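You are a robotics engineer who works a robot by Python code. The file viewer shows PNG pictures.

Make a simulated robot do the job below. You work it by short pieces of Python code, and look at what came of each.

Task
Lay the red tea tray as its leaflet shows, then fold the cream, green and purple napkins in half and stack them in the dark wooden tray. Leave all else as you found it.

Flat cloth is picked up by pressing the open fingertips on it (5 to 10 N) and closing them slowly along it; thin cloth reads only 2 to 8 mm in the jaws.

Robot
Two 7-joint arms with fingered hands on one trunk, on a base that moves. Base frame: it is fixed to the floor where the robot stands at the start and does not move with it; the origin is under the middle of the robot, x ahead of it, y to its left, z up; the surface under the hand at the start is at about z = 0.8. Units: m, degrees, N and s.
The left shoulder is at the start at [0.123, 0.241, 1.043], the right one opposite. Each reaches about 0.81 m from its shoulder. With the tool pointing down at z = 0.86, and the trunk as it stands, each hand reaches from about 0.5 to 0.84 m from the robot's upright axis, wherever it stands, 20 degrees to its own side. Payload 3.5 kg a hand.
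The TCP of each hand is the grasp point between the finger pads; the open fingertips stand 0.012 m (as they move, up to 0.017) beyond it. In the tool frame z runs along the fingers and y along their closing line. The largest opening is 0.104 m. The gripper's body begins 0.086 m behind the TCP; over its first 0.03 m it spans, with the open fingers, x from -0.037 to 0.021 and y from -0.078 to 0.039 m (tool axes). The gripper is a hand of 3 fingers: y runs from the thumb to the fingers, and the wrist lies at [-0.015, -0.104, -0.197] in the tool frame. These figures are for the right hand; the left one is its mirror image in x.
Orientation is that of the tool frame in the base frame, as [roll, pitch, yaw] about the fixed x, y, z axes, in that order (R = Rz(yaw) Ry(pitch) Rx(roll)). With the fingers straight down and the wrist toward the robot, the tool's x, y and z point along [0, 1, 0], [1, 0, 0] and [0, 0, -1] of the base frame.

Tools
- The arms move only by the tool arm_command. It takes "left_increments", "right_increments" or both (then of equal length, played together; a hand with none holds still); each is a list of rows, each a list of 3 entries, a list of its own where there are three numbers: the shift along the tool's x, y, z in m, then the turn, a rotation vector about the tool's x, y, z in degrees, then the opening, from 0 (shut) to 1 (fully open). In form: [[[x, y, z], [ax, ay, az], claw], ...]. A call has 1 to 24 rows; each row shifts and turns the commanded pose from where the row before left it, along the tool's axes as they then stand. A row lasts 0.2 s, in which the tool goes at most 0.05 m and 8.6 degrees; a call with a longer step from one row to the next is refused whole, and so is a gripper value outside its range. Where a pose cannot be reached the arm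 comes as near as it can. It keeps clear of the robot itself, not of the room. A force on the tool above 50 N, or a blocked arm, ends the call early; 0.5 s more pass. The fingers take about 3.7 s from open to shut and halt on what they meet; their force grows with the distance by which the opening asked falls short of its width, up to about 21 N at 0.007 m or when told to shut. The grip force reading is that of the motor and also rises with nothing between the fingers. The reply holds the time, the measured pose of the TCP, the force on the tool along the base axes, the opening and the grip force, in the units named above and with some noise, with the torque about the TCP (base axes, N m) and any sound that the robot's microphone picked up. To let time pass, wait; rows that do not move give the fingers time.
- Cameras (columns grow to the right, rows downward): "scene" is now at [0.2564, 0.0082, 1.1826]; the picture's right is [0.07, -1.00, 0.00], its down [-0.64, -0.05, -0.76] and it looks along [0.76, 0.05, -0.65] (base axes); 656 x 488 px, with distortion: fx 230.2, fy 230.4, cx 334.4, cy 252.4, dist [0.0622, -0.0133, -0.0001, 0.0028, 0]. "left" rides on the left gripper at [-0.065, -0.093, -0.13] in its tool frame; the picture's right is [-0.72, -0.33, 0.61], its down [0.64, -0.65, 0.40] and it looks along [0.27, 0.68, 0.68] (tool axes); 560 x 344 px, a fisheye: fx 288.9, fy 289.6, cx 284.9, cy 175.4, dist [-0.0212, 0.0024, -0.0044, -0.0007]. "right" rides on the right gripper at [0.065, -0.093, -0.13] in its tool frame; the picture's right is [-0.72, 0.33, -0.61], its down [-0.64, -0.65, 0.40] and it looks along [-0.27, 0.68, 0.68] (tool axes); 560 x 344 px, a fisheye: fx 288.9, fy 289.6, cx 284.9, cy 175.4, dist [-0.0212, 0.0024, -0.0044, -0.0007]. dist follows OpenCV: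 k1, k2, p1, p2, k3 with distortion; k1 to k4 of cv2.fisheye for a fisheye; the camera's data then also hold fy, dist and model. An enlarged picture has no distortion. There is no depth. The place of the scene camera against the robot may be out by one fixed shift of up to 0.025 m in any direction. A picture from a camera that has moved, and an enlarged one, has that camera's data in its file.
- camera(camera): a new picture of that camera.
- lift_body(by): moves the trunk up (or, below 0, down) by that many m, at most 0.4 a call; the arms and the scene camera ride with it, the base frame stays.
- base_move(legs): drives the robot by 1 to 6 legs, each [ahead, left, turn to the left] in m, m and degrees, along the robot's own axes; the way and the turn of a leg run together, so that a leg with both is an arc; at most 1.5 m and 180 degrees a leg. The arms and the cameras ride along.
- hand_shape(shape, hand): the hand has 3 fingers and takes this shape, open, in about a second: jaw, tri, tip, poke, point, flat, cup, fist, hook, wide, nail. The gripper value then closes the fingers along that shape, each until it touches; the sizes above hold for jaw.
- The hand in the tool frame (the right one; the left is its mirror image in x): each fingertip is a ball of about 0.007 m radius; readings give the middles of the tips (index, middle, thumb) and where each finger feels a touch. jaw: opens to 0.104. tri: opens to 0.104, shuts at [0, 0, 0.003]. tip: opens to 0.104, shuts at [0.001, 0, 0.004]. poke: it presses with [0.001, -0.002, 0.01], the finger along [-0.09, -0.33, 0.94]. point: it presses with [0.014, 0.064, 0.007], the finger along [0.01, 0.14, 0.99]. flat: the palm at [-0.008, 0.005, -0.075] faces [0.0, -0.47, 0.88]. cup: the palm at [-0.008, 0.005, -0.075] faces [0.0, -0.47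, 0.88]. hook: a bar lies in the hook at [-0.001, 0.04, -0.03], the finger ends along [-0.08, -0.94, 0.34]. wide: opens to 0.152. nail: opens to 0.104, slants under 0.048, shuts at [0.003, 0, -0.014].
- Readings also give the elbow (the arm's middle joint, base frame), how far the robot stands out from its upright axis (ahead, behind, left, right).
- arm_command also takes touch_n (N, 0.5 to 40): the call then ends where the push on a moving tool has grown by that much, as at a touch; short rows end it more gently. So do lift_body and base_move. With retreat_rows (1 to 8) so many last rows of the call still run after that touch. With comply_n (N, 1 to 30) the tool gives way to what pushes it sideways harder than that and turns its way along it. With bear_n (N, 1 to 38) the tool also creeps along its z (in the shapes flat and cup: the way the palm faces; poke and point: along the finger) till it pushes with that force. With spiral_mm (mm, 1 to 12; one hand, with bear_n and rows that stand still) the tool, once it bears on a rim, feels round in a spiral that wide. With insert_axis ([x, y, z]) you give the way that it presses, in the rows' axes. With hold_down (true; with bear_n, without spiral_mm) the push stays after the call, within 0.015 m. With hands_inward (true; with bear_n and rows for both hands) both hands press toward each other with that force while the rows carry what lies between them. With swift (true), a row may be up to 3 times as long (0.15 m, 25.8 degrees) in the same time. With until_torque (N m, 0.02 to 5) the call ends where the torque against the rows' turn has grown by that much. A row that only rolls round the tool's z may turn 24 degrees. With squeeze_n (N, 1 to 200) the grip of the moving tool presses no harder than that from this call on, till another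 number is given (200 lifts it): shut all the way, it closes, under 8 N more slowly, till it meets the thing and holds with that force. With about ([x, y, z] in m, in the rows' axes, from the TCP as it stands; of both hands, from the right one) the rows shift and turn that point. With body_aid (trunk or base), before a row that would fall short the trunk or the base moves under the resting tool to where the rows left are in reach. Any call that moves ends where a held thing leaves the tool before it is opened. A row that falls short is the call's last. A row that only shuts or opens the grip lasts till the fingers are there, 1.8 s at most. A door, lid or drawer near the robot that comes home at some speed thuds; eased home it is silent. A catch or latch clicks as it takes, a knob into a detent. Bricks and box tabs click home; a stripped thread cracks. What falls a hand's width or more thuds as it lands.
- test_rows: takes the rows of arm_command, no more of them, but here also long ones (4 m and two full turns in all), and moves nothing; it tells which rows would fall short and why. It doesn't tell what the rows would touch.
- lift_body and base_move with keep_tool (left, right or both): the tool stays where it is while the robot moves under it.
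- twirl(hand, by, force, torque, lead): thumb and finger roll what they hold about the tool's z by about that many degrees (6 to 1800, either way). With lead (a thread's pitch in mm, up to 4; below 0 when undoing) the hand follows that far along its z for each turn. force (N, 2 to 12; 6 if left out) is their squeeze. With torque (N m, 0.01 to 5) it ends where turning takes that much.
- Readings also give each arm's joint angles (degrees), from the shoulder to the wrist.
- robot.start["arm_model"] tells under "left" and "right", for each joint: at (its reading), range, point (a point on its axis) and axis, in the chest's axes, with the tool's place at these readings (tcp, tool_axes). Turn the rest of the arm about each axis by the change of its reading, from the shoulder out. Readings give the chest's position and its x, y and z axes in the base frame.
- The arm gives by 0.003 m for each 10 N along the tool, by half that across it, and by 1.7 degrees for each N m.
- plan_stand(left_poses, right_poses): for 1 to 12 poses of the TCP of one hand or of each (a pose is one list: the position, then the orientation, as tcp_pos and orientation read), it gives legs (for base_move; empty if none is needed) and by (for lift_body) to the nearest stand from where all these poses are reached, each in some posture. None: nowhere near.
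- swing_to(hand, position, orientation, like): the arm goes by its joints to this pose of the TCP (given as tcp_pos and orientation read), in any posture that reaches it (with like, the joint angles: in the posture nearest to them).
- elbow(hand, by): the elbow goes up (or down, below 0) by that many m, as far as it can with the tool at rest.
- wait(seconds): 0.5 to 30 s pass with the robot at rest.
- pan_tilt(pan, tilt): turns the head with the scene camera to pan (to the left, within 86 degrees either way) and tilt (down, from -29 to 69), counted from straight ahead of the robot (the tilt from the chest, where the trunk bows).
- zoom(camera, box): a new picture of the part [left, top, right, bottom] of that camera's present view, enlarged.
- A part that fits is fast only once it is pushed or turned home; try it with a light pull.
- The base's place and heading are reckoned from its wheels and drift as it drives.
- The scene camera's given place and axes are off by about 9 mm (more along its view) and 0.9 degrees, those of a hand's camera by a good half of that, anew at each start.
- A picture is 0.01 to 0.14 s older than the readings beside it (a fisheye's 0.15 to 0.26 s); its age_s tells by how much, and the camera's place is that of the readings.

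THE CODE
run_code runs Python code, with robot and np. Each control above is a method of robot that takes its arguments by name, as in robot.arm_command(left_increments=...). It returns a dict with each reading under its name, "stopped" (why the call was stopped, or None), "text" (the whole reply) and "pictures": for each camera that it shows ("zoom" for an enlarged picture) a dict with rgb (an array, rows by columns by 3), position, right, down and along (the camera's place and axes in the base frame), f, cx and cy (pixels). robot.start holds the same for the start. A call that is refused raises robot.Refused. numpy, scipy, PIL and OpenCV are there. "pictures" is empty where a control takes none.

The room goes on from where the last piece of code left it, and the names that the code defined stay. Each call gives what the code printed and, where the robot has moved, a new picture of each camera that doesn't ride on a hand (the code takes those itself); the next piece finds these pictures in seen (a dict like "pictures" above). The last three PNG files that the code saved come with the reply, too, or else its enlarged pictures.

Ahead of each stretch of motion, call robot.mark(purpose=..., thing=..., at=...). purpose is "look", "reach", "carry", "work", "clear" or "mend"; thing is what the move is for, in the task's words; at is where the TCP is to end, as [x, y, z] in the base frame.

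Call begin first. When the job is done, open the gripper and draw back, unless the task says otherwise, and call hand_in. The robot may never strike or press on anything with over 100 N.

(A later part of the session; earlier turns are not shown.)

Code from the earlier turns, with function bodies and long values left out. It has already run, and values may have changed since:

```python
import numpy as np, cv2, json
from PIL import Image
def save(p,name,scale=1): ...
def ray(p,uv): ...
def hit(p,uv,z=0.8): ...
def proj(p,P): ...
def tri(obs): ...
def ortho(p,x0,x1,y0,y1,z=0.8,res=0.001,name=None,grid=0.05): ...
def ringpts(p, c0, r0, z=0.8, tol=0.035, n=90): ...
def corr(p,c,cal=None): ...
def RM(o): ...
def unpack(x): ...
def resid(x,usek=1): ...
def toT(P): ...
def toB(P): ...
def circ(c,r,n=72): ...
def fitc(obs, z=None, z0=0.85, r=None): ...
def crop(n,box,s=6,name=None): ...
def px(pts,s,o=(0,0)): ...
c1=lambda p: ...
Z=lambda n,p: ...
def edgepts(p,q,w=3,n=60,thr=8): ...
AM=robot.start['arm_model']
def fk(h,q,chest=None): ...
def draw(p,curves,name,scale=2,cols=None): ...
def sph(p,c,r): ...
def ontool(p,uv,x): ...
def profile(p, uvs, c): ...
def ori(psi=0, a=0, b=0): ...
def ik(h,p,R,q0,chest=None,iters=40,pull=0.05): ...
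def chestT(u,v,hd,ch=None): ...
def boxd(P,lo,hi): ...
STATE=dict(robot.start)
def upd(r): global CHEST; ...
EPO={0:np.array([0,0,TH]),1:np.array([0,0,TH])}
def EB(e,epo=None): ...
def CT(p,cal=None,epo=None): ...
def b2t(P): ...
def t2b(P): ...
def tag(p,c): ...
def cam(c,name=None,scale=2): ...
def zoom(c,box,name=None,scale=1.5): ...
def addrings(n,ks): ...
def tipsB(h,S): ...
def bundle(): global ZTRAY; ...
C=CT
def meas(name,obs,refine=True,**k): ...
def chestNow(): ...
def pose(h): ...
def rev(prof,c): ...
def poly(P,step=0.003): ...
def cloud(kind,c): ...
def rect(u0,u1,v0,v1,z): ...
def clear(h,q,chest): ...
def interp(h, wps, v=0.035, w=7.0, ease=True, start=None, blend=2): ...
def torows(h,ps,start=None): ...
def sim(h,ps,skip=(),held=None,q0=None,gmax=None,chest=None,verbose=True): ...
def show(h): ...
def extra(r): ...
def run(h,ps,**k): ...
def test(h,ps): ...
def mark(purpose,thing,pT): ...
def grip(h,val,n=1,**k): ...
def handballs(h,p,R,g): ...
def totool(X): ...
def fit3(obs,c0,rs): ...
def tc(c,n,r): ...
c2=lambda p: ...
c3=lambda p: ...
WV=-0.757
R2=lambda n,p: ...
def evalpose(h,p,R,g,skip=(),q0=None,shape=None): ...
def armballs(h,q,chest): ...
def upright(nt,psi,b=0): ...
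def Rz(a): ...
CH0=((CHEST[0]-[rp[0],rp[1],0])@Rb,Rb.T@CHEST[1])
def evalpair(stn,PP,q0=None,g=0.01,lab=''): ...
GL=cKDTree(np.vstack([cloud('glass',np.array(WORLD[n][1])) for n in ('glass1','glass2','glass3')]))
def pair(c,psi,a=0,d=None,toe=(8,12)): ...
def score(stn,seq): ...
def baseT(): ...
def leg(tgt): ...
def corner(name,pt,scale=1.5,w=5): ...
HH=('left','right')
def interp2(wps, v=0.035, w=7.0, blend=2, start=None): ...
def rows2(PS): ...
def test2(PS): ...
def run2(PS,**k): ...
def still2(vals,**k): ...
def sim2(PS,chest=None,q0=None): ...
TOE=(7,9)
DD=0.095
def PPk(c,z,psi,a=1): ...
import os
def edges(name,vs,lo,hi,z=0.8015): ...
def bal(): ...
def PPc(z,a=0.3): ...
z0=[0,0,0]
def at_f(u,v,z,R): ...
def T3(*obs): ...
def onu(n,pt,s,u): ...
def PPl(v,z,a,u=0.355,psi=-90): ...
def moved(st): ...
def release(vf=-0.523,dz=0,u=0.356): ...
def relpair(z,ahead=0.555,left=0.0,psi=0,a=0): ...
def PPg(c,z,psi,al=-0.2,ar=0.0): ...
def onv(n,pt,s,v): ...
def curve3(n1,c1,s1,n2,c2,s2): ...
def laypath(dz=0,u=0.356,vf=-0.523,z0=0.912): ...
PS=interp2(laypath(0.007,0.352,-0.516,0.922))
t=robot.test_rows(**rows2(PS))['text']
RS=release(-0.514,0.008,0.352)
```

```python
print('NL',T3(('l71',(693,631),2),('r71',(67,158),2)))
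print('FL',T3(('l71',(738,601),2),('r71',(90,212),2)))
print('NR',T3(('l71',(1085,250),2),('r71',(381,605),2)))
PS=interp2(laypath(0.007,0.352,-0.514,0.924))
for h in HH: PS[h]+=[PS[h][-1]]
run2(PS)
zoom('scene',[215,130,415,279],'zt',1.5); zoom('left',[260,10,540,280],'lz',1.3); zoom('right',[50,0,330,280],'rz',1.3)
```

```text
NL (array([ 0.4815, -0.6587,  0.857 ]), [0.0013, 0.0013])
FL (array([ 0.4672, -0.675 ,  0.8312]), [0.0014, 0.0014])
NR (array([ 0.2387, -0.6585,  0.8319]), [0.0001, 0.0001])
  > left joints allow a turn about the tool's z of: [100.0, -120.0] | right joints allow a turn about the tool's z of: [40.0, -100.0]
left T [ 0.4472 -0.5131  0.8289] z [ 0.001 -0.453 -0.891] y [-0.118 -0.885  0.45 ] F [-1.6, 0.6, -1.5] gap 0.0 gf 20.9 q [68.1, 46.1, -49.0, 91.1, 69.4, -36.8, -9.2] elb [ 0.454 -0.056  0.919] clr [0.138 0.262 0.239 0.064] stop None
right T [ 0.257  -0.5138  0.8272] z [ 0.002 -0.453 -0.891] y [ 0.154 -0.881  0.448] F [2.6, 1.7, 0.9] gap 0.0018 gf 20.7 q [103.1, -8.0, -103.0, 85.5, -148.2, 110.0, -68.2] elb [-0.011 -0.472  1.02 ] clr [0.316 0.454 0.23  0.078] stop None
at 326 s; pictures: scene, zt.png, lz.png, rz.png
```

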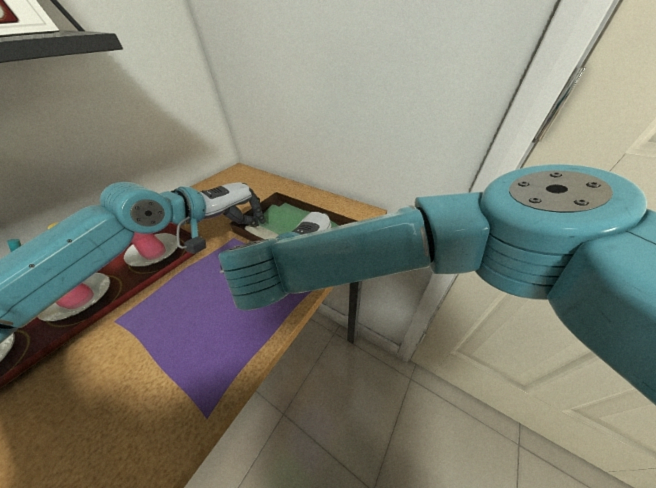

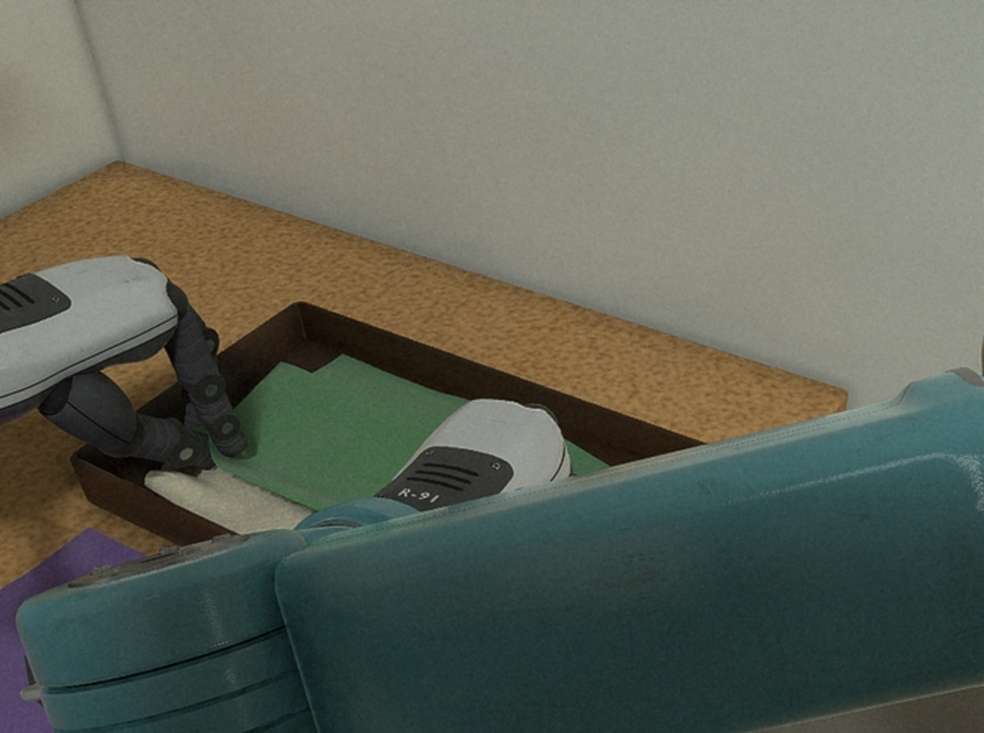

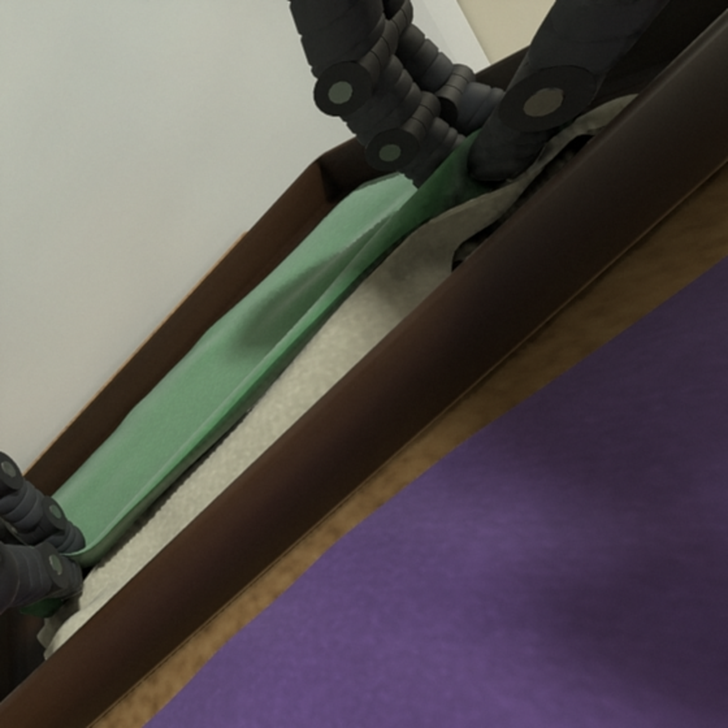

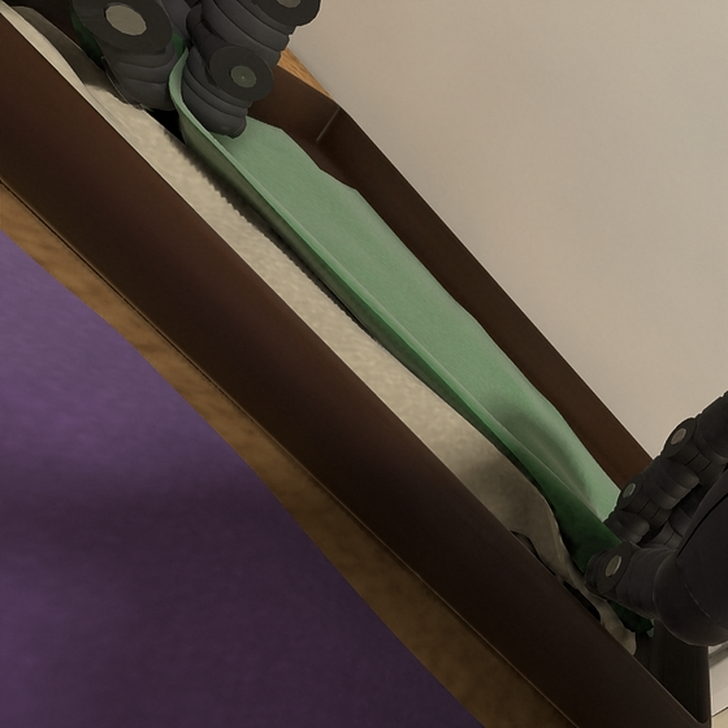

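```python
RS=release(-0.514,0.008,0.352)
mark('clear','green napkin',RS['right'][-1][0])
run2(RS)
cam('left','l72'); cam('right','r72')
ims=[]
for n in ('l72','r72'):
    ortho(C(n),0.19,0.52,-0.66,-0.45,z=0.812,res=0.0004,name='tmp',grid=0.05); ims.append(np.array(Image.open('tmp.png')))
os.remove('tmp.png'); Image.fromarray(np.hstack(ims)).save('o3.png')
```

```text
> left joints allow a turn about the tool's z of: [100.0, -200.0] | right joints allow a turn about the tool's z of: [30.0, -90.0]
left T [ 0.4474 -0.4542  0.9123] z [ 0.    -0.24  -0.971] y [-0.13  -0.962  0.238] F [0.1, 0.8, -1.8] gap 0.0414 gf 0.0 q [81.4, 51.9, -47.8, 98.2, 76.8, -62.4, -2.3] elb [ 0.474 -0.048  0.976] clr [0.052 0.259 0.275 0.121] stop None
right T [ 0.2576 -0.4541  0.9131] z [ 0.    -0.243 -0.97 ] y [ 0.159 -0.958  0.24 ] F [0.2, 0.7, 0.3] gap 0.0414 gf 0.1 q [115.6, -9.3, -91.7, 88.7, -126.2, 112.7, -68.6] elb [-0.006 -0.464  1.09 ] clr [0.255 0.454 0.238 0.181] stop None
at 329 s; pictures: scene, l72.png, r72.png, o3.png
```

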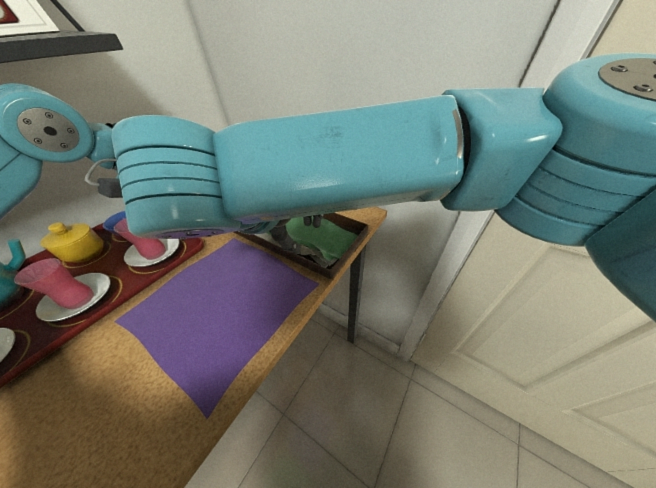

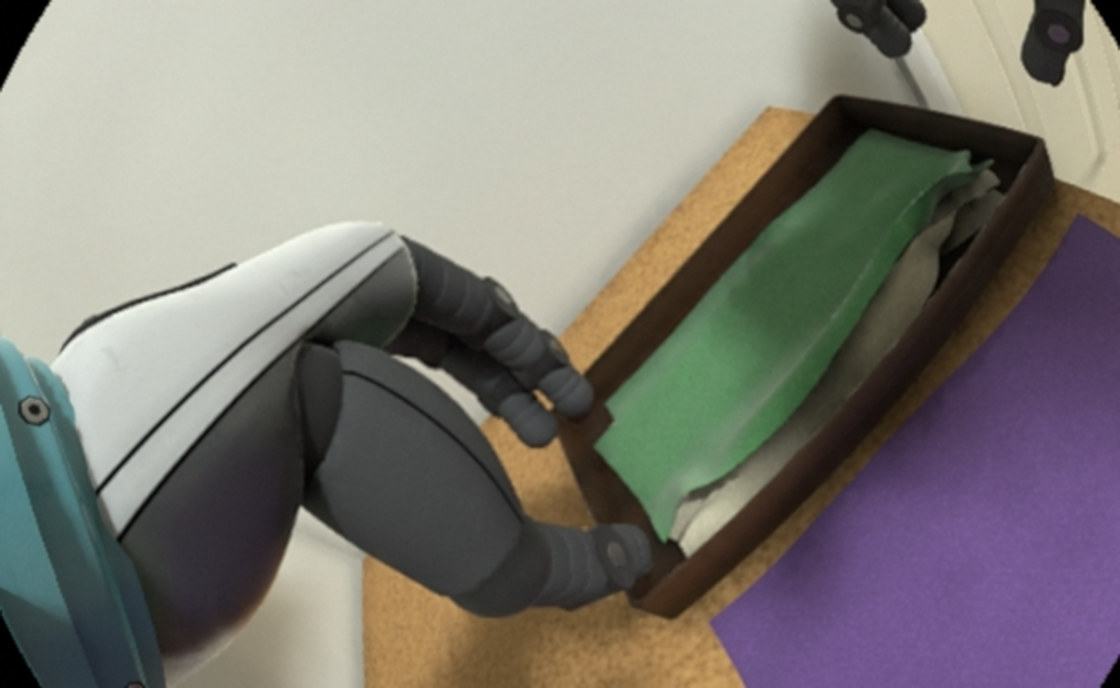

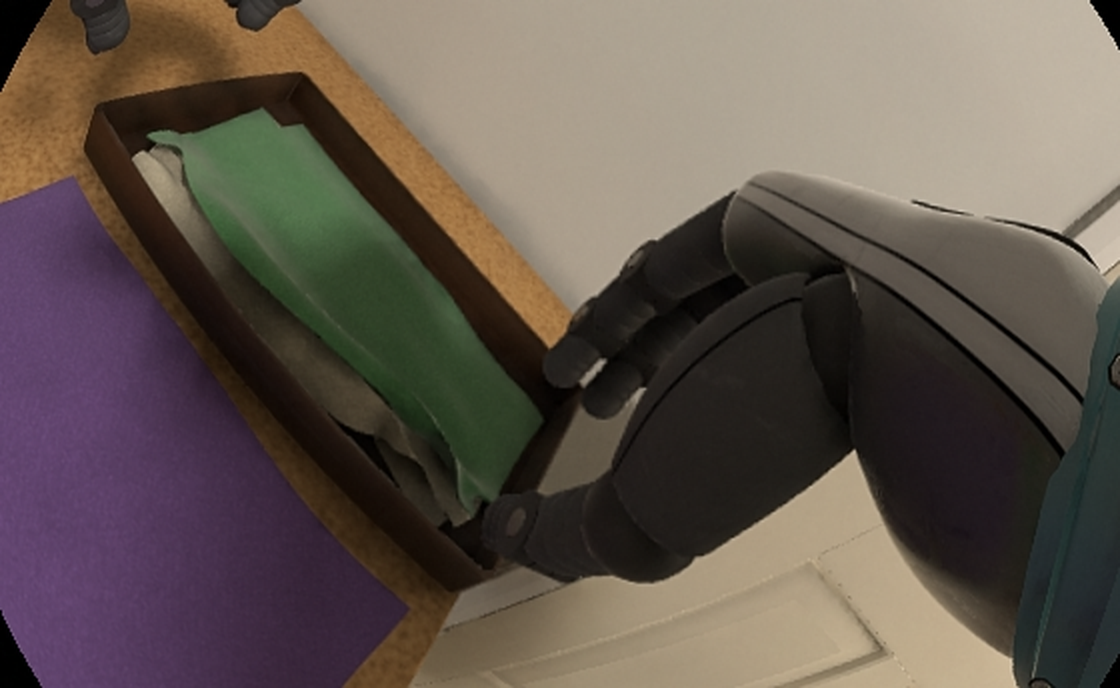

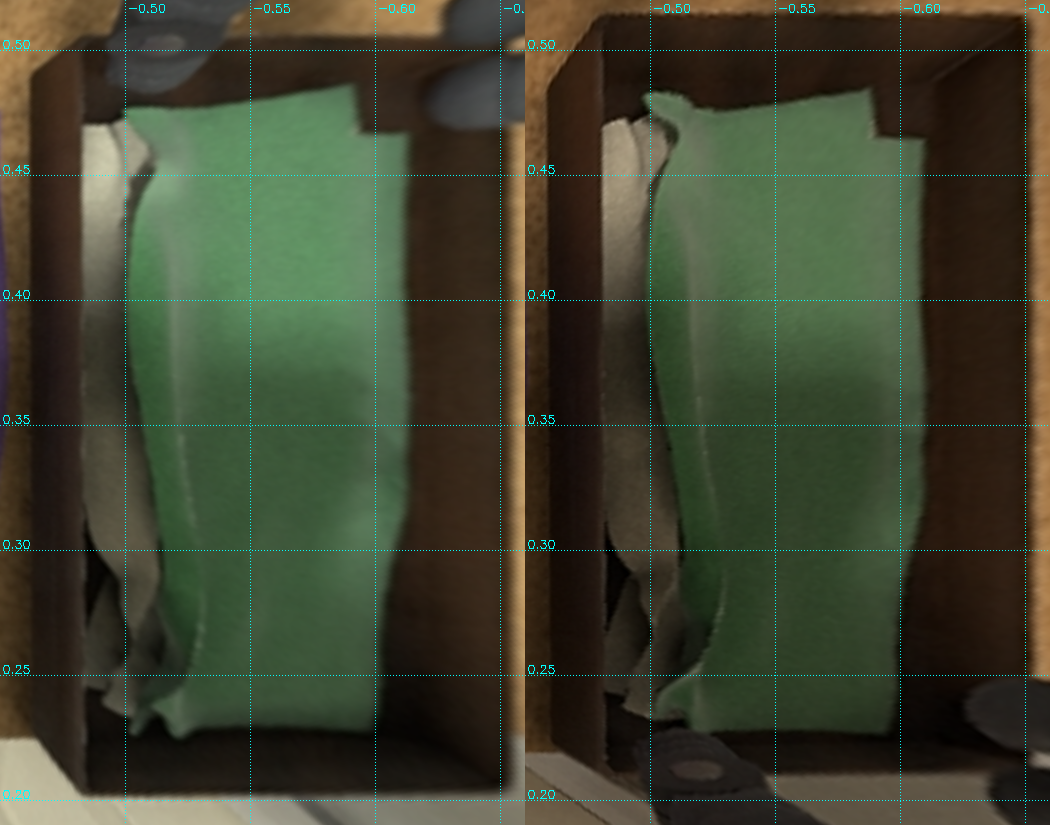

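```python
zoom('right',[160,160,300,290],'rz',1.3); zoom('left',[400,40,530,170],'lz',1.3); zoom('right',[40,30,170,150],'rz2',1.3); zoom('left',[280,180,410,310],'lz2',1.3)
Image.fromarray(np.hstack([np.array(Image.open('rz2.png')),np.array(Image.open('lz2.png'))])).save('both.png')
for n in ('rz2','lz2'): os.remove(n+'.png')
print('green fold tipL',T3(('l72',(664,540),2),('r72',(148,135),2)))
print('green NL',T3(('l72',(594,447),2),('r72',(263,107),2)),'FL',T3(('l72',(605,402),2),('r72',(303,124),2)))
print('green FR',T3(('l72',(871,129),2),('r72',(543,422),2)))
```

```text
green fold tipL (array([ 0.4703, -0.4882,  0.8249]), [0.0009, 0.0009])
green NL (array([ 0.4871, -0.5925,  0.8093]), [0.0003, 0.0003]) FL (array([ 0.4665, -0.615 ,  0.8094]), [0.0009, 0.0009])
green FR (array([ 0.223 , -0.6048,  0.8044]), [0.0013, 0.0013])
at 329 s; pictures: rz.png, lz.png, both.png
```

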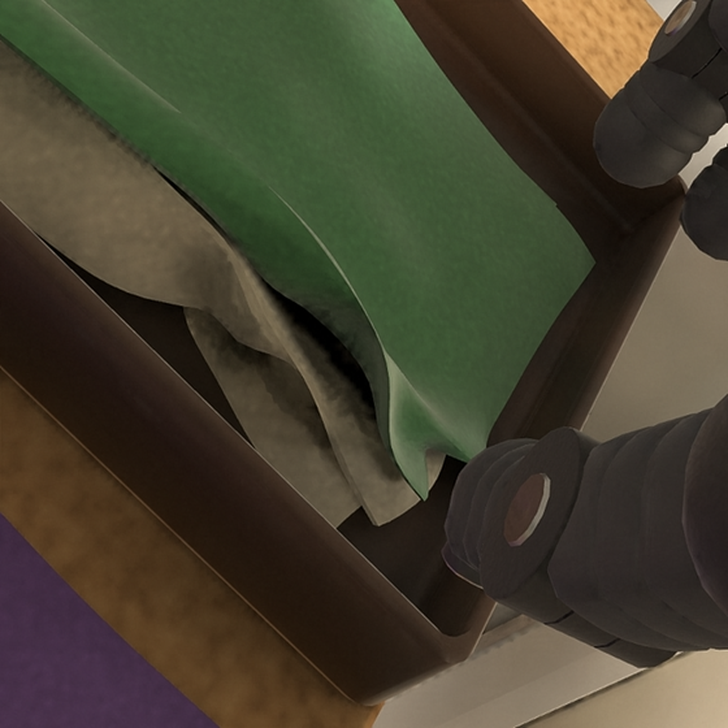

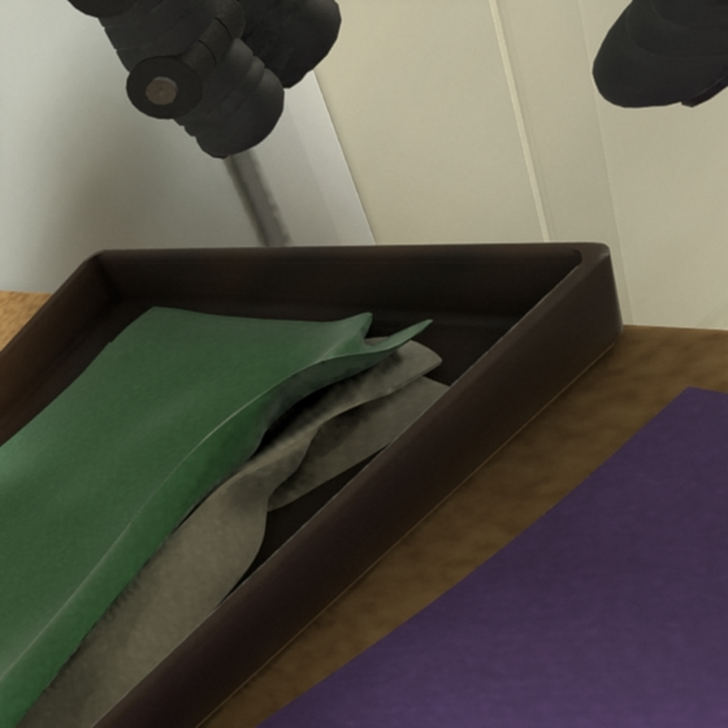

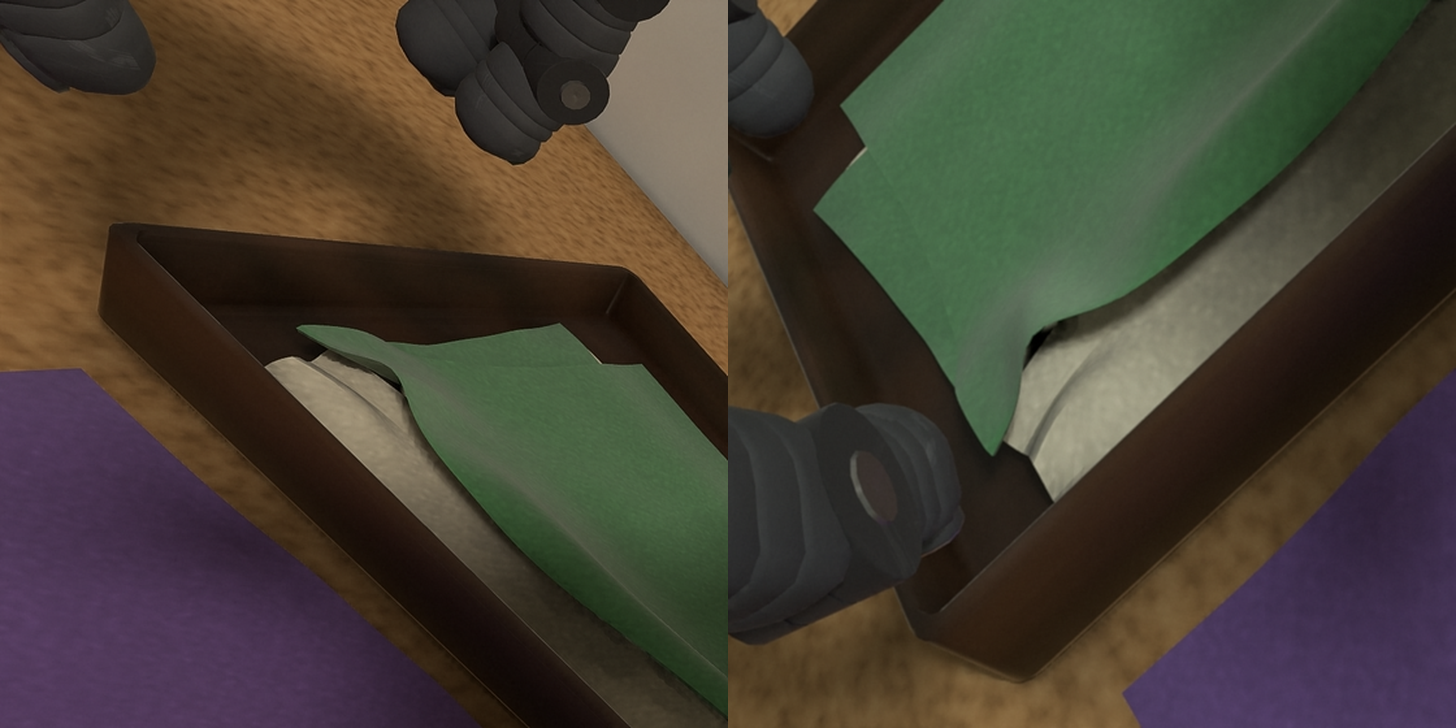

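```python
PC=np.array([0.3535,-0.328])
def marg(st,PPs,q0):
    ch=chestT(*st,ch=CH0); res={}; 
    for k in HH:
        q=q0[k]; m=99; cl=9; 
        for PP in PPs:
            p,R=PP[k]; q,ep,er=ik(k,p,R,q,ch,iters=25,pull=0.01); rg=np.array(AM[k]['range'])
            m=min(m,np.minimum(q-rg[:,0],rg[:,1]-q).min() if ep<0.002 and er<1 else -1)
            A,ra=armballs(k,q,ch); cl=min(cl,(GL.query(A)[0]-ra).min(),(A[:,1]-WV-ra).min()-0.03,clear(k,q,ch)[0])
        res[k]=(round(float(m)),round(float(cl),3),np.round(q).astype(int))
    return res
qn={k:np.array(STATE[k+'_joint angles']) for k in HH}
qg={'left':np.array([85,33,-66,116,42,-92,64.]),'right':np.array([108,35,-97,117,-129,74,-100.])}
out=[]
for psi,q0,sts in ((-91,qn,[(u,v,hd) for u in(-0.09,-0.14,-0.19) for v in(0.05,0.1,0.15) for hd in(-58,-50,-42)]),(-1,qg,[(u,v,hd) for u in(-0.15,-0.2) for v in(-0.05,-0.12,-0.18) for hd in(-10,-20,-30)])):
    PPs=[pair((*PC,0.955),psi,0,DD,TOE),pair((*PC,0.815),psi,-5,DD,TOE)]
    for st in sts:
        r_=marg(st,PPs,q0); out.append((min(r_['left'][0],r_['right'][0]),psi,st,r_))
for o in sorted(out,key=lambda a:-a[0]):
    if o[0]>=6: print(o[0],o[1],o[2],o[3]['left'],o[3]['right'])
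```

```text
11 -91 (-0.09, 0.15, -58) (34, 0.042, array([ 88,  31, -59,  65,  74, -71, -13])) (11, 0.22, array([ 106,   -2,  -94,   76, -121,   93,  -77]))
11 -91 (-0.14, 0.15, -50) (15, 0.042, array([100,   5, -57,  17,  79, -68, -42])) (11, 0.22, array([ 106,    1,  -94,   73, -121,   93,  -76]))
10 -1 (-0.2, -0.05, -10) (10, 0.131, array([ 92,  -3, -76,  80,  41, -95,  76])) (19, 0.094, array([ 108,   57,  -97,   99, -105,   56, -150]))
7 -91 (-0.09, 0.1, -58) (32, 0.042, array([ 84,  42, -57,  81,  75, -72,  -8])) (7, 0.22, array([ 106,   -5,  -94,   82, -120,   97,  -70]))
7 -91 (-0.14, 0.15, -58) (34, 0.042, array([ 91,  29, -57,  50,  77, -71, -26])) (7, 0.22, array([ 105,  -13,  -93,   56, -121,   89,  -85]))
7 -91 (-0.19, 0.1, -50) (24, 0.042, array([ 97,  16, -57,  26,  81, -72, -44])) (7, 0.22, array([ 105,  -13,  -93,   56, -121,   93,  -78]))
6 -91 (-0.09, 0.15, -50) (37, 0.042, array([ 93,  15, -61,  48,  74, -70, -21])) (6, 0.22, array([ 106,   11,  -94,   89, -121,   97,  -71]))
6 -91 (-0.14, 0.1, -50) (34, 0.042, array([ 91,  24, -59,  54,  78, -72, -25])) (6, 0.22, array([ 106,   -2,  -94,   77, -120,   97,  -70]))
6 -1 (-0.2, -0.12, -10) (6, 0.131, array([ 90,  10, -74,  96,  42, -97,  77])) (32, 0.043, array([ 108,   50,  -97,  105, -111,   59, -136]))
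at 329 s; pictures: none, as the robot has not moved
```

```python
print('leg foot',hit(C('s50'),px([(613,828)],2),0.0).round(3),'leg top',hit(C('s50'),px([(558,695)],2),0.70).round(3))
mark('reach','purple napkin',(PC[0]-DD,PC[1],0.812))
lg=leg((-0.1,0.125,-57)); print(lg)
r=upd(robot.base_move(legs=[lg])); extra(r); print(baseT(),r['stopped'])
EPO[6]=EPO[5].copy(); EP=6
for h in HH: show(h)
cam('left','l73'); cam('right','r73'); cam('scene','s53')
ims=[]
for n in ('l73','r73','s53'):
    ortho(C(n),0.2,0.52,-0.5,-0.18,z=0.8015,res=0.0007,name='tmp',grid=0.05); ims.append(np.array(Image.open('tmp.png')))
os.remove('tmp.png'); Image.fromarray(np.hstack(ims)).save('o3.png')
```

```text
leg foot [[0.254 0.308 0.   ]] leg top [[0.241 0.288 0.7  ]]
[-0.1375, 0.0737, 1.04]
[ -0.0942   0.1249 -57.0389] None
left T [ 0.4417 -0.2921  0.9129] z [ 0.005 -0.242 -0.97 ] y [-0.115 -0.964  0.24 ] F [0.1, 0.9, -0.8] gap 0.0414 gf 0.0 q [81.4, 51.9, -47.8, 98.2, 76.7, -62.3, -2.3] elb [0.462 0.114 0.976] clr [0.059 0.268 0.437 0.121] stop None
right T [ 0.2517 -0.2949  0.9134] z [ 0.004 -0.243 -0.97 ] y [ 0.172 -0.955  0.24 ] F [0.2, 0.8, 0.2] gap 0.0414 gf 0.0 q [115.5, -9.3, -91.7, 88.7, -126.2, 112.7, -68.6] elb [-0.012 -0.309  1.09 ] clr [0.262 0.462 0.393 0.18 ] stop None
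at 330 s; pictures: scene, r73.png, s53.png, o3.png
```

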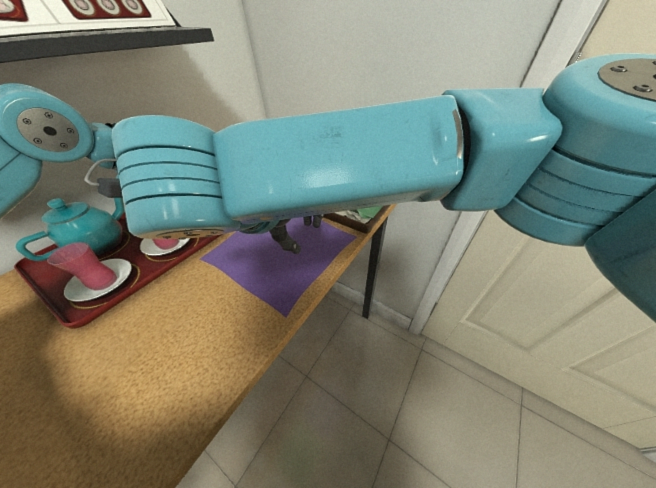

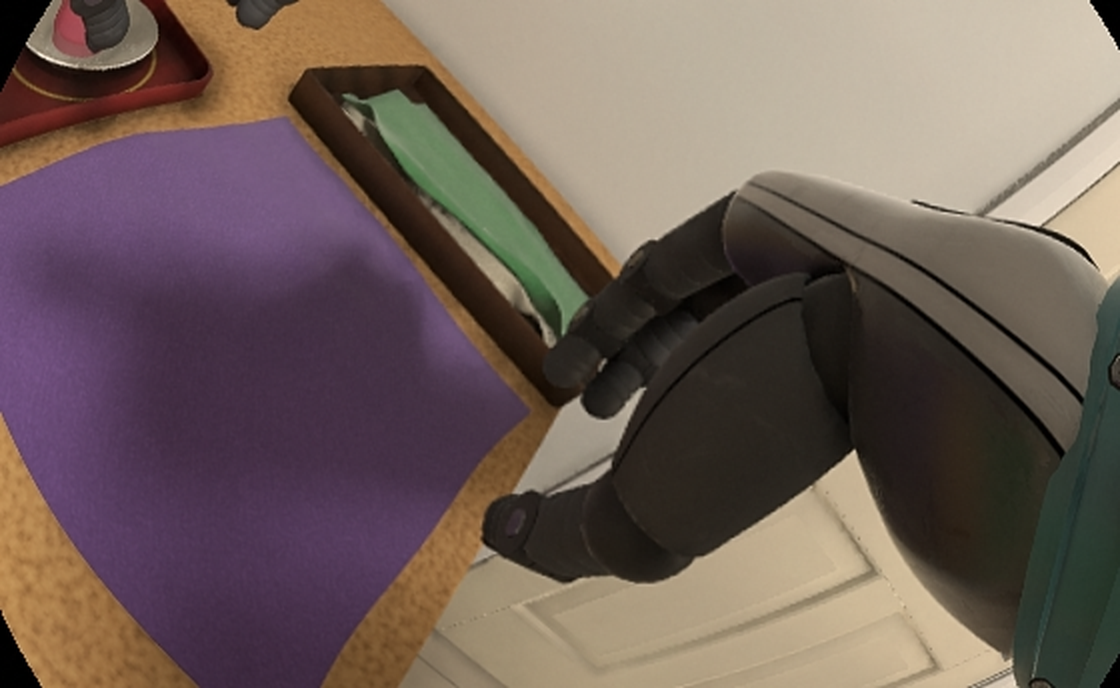

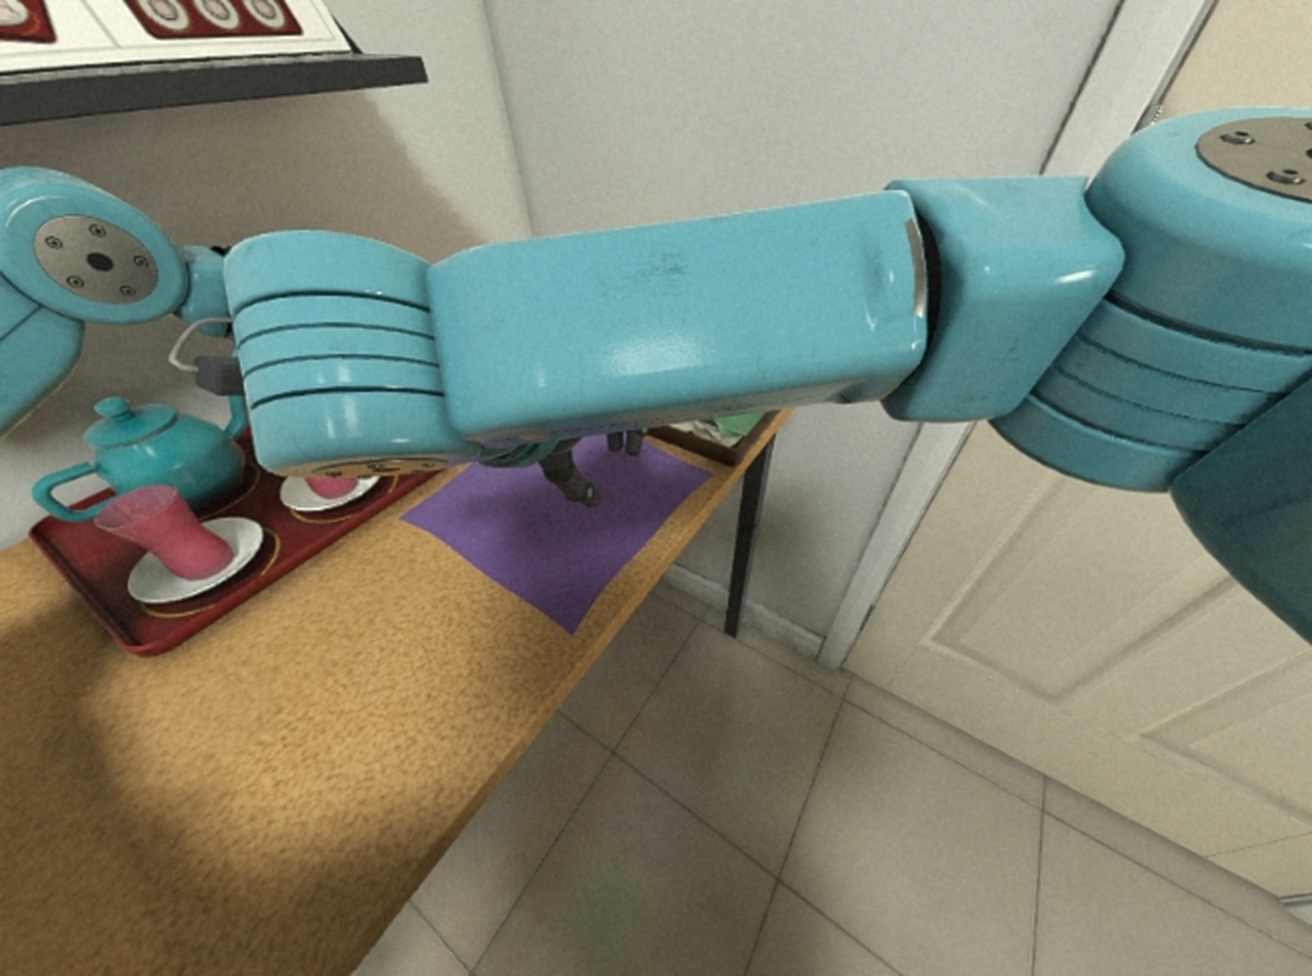

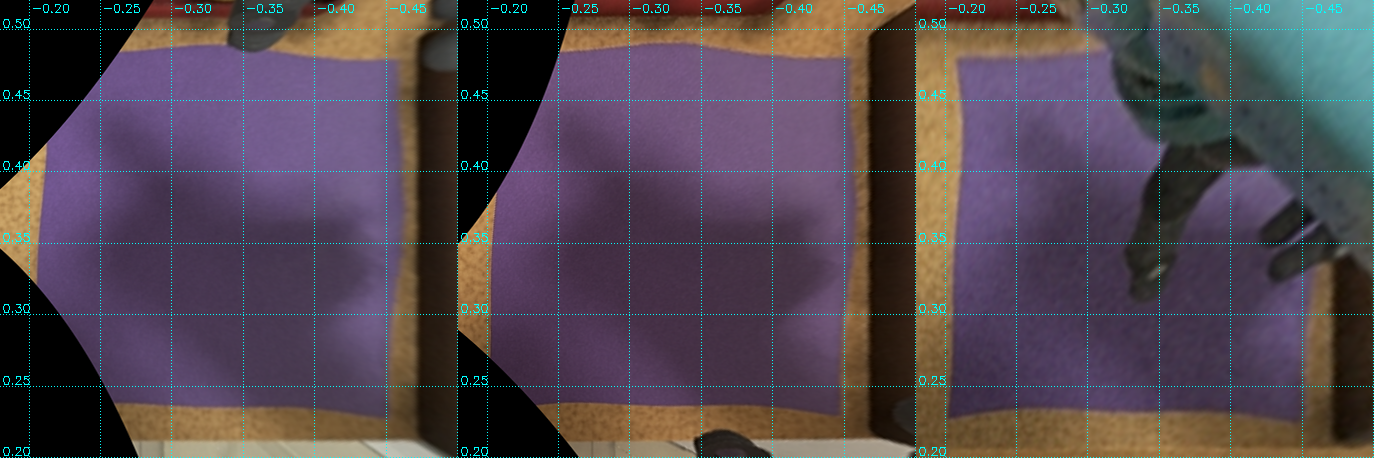

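```python
def PPp(v,z,a,u=0.355): return pair((u,v,z),-91.7,a,DD,TOE)
PS=interp2([(PPp(-0.334,0.845,-5),0.48,0.02),(PPp(-0.334,0.8185,-5),0.48,0.009)],w=5)
sim2(PS); t=robot.test_rows(**rows2(PS))['text']; print(t[:100])
if t.startswith('every row'):
    run2(PS)
    cam('left','l74'); cam('right','r74')
    ims=[]
    for n in ('l74','r74'):
        ortho(C(n),0.2,0.52,-0.5,-0.18,z=0.8015,res=0.0005,name='tmp',grid=0.05); ims.append(np.array(Image.open('tmp.png')))
    os.remove('tmp.png'); Image.fromarray(np.hstack(ims)).save('o3.png')
```

```text
left 9 rows; ikerr 0.0000 q_end [ 88  33 -59  68  75 -71 -14] qmin [ 82  33 -59  68  75 -74 -14] qmax [ 90  50 -49  96  77 -64  -3] 
   {'table': (0.0056, 8), 'redrim': (0.0387, 8)}
right 9 rows; ikerr 0.0000 q_end [ 111   -4  -99   78 -115   91  -71] qmin [ 111   -9  -99   78 -124   91  -73] qmax [ 116   -3  -93   88 -115  110  -68] 
   {'table': (0.0056, 8)}
every row is in reach
left fingertips at the last pose, as now bent (base frame): [[0.548, -0.157, 0
  > left joints allow a turn about the tool's z of: [30.0, -100.0] | right joints allow a turn about the tool's z of: [40.0, -80.0]
left T [ 0.4504 -0.3363  0.818 ] z [ 0.006  0.085 -0.996] y [-0.152 -0.985 -0.085] F [-0.3, 0.3, -0.5] gap 0.0497 gf 0.1 q [87.0, 33.0, -57.2, 68.6, 74.2, -72.2, -13.9] elb [0.43  0.017 0.971] clr [0.082 0.257 0.36  0.084] stop None
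right T [ 0.2604 -0.3316  0.8184] z [-0.001  0.088 -0.996] y [ 0.129 -0.988 -0.087] F [-1.1, 0.5, -0.1] gap 0.0493 gf 0.2 q [105.3, -3.1, -92.5, 78.0, -121.6, 96.0, -74.1] elb [-0.033 -0.335  1.037] clr [0.273 0.448 0.365 0.085] stop None
at 333 s; pictures: scene, l74.png, r74.png, o3.png
```

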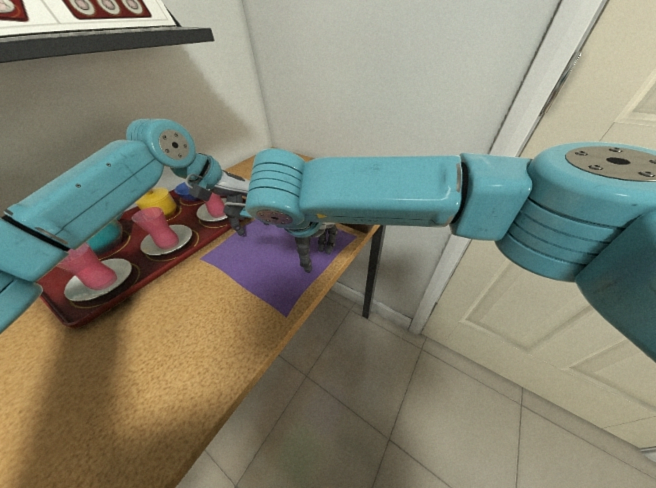

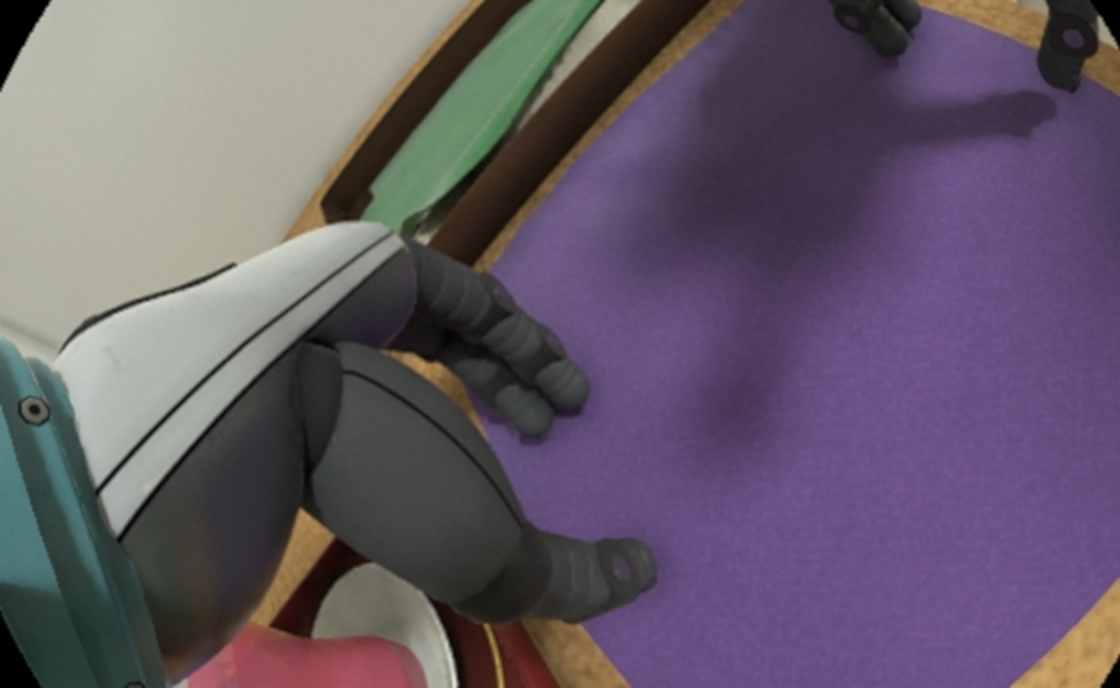

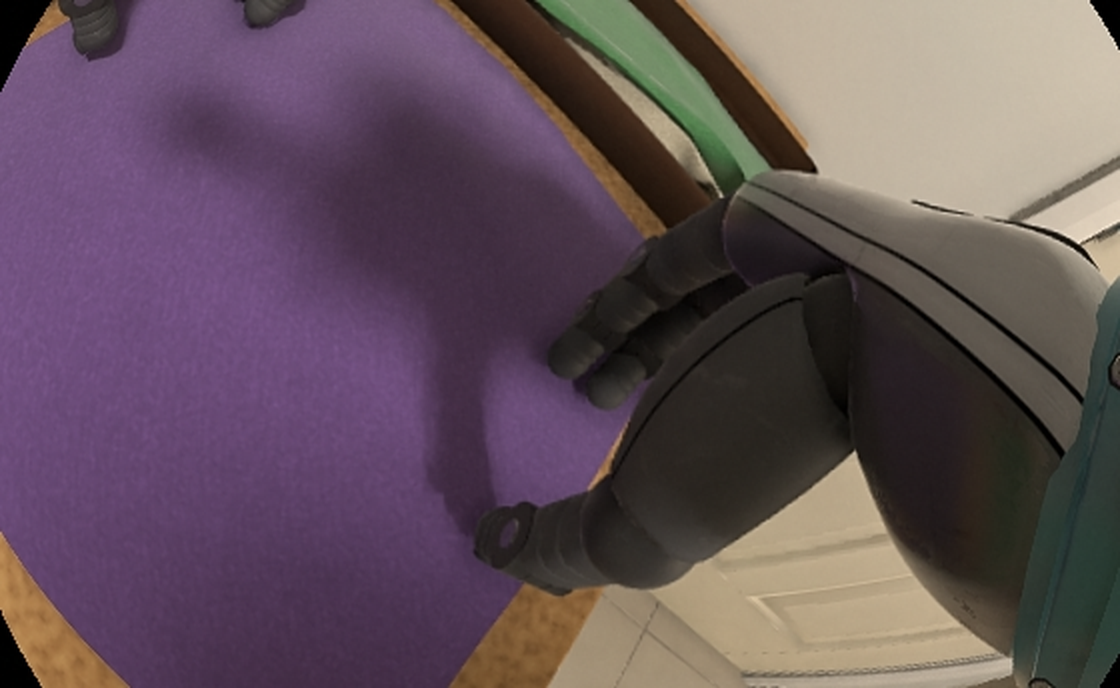

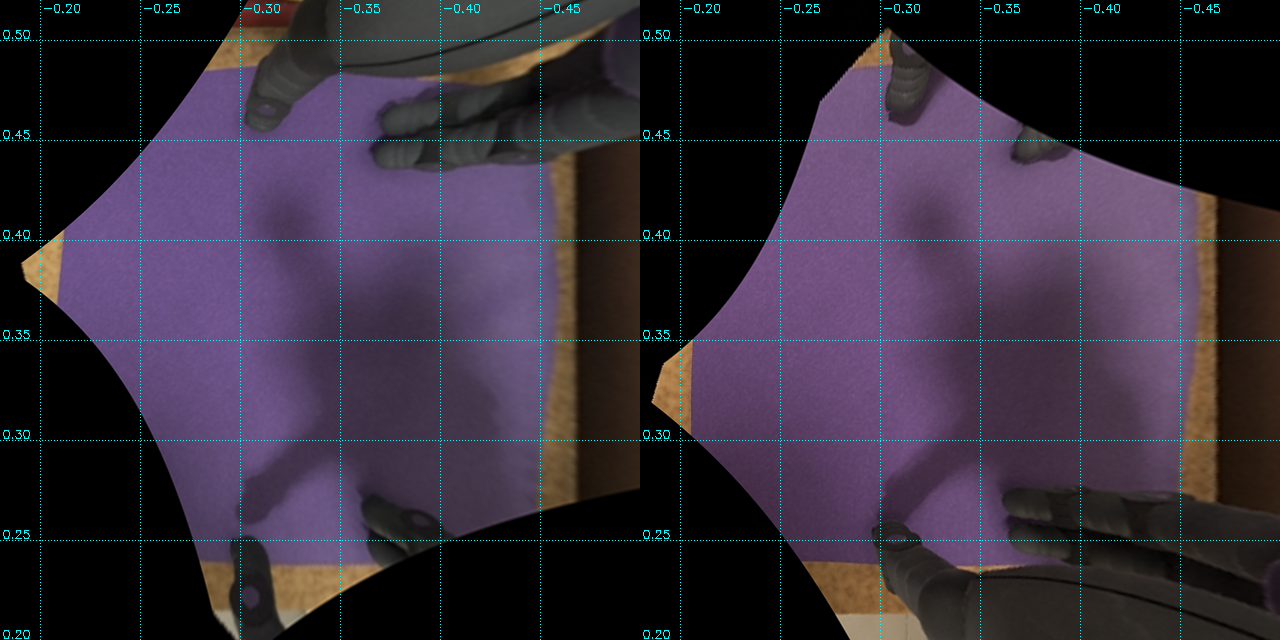

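```python
mark('work','purple napkin',(0.264,-0.301,0.815))
rows={}
dirv=Rz(-1.7)@np.array([0,1,0])
for h in HH:
    p,R=pose(h)
    rows[h+'_increments']=[[(R.T@np.array([0.0035,0,-0.002])).tolist(),z0,0.48]]+[[z0,z0,0.48]]*3+[[(R.T@(dirv*0.005)).tolist(),z0,0.48]]*6+[[z0,z0,0.48]]
r=upd(robot.arm_command(**rows,bear_n=3.5)); extra(r)
for h in HH: show(h); print(STATE[h+'_fingertips'])
cam('left','l75'); cam('right','r75')
ims=[]
for n in ('l75','r75'):
    ortho(C(n),0.2,0.52,-0.5,-0.18,z=0.8015,res=0.0005,name='tmp',grid=0.05); ims.append(np.array(Image.open('tmp.png')))
os.remove('tmp.png'); Image.fromarray(np.hstack(ims)).save('o3.png')
```

```text
> left joints allow a turn about the tool's z of: [50.0, -140.0] | right joints allow a turn about the tool's z of: [40.0, -90.0]
left T [ 0.4542 -0.307   0.8145] z [ 0.002  0.081 -0.997] y [-0.149 -0.986 -0.08 ] F [0.7, -0.7, 2.7] gap 0.0506 gf 0.1 q [83.7, 38.9, -55.7, 76.4, 75.0, -72.2, -12.1] elb [0.441 0.048 0.963] clr [0.082 0.251 0.39  0.08 ] stop None
[[-0.0053, 0.0329, 0.0038], [0.0116, 0.0323, 0.0039], [0.0006, -0.033, 0.0025]]
right T [ 0.2649 -0.3018  0.8153] z [ 0.002  0.085 -0.996] y [ 0.127 -0.988 -0.084] F [0.0, -1.3, 2.6] gap 0.0508 gf 0.0 q [104.9, -6.1, -92.9, 79.2, -121.5, 98.0, -70.2] elb [-0.022 -0.323  1.035] clr [0.272 0.443 0.378 0.081] stop None
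[[0.0059, 0.0328, 0.0035], [-0.0112, 0.031, 0.0042], [-0.0009, -0.033, 0.0033]]
at 336 s; pictures: scene, l75.png, r75.png, o3.png
```

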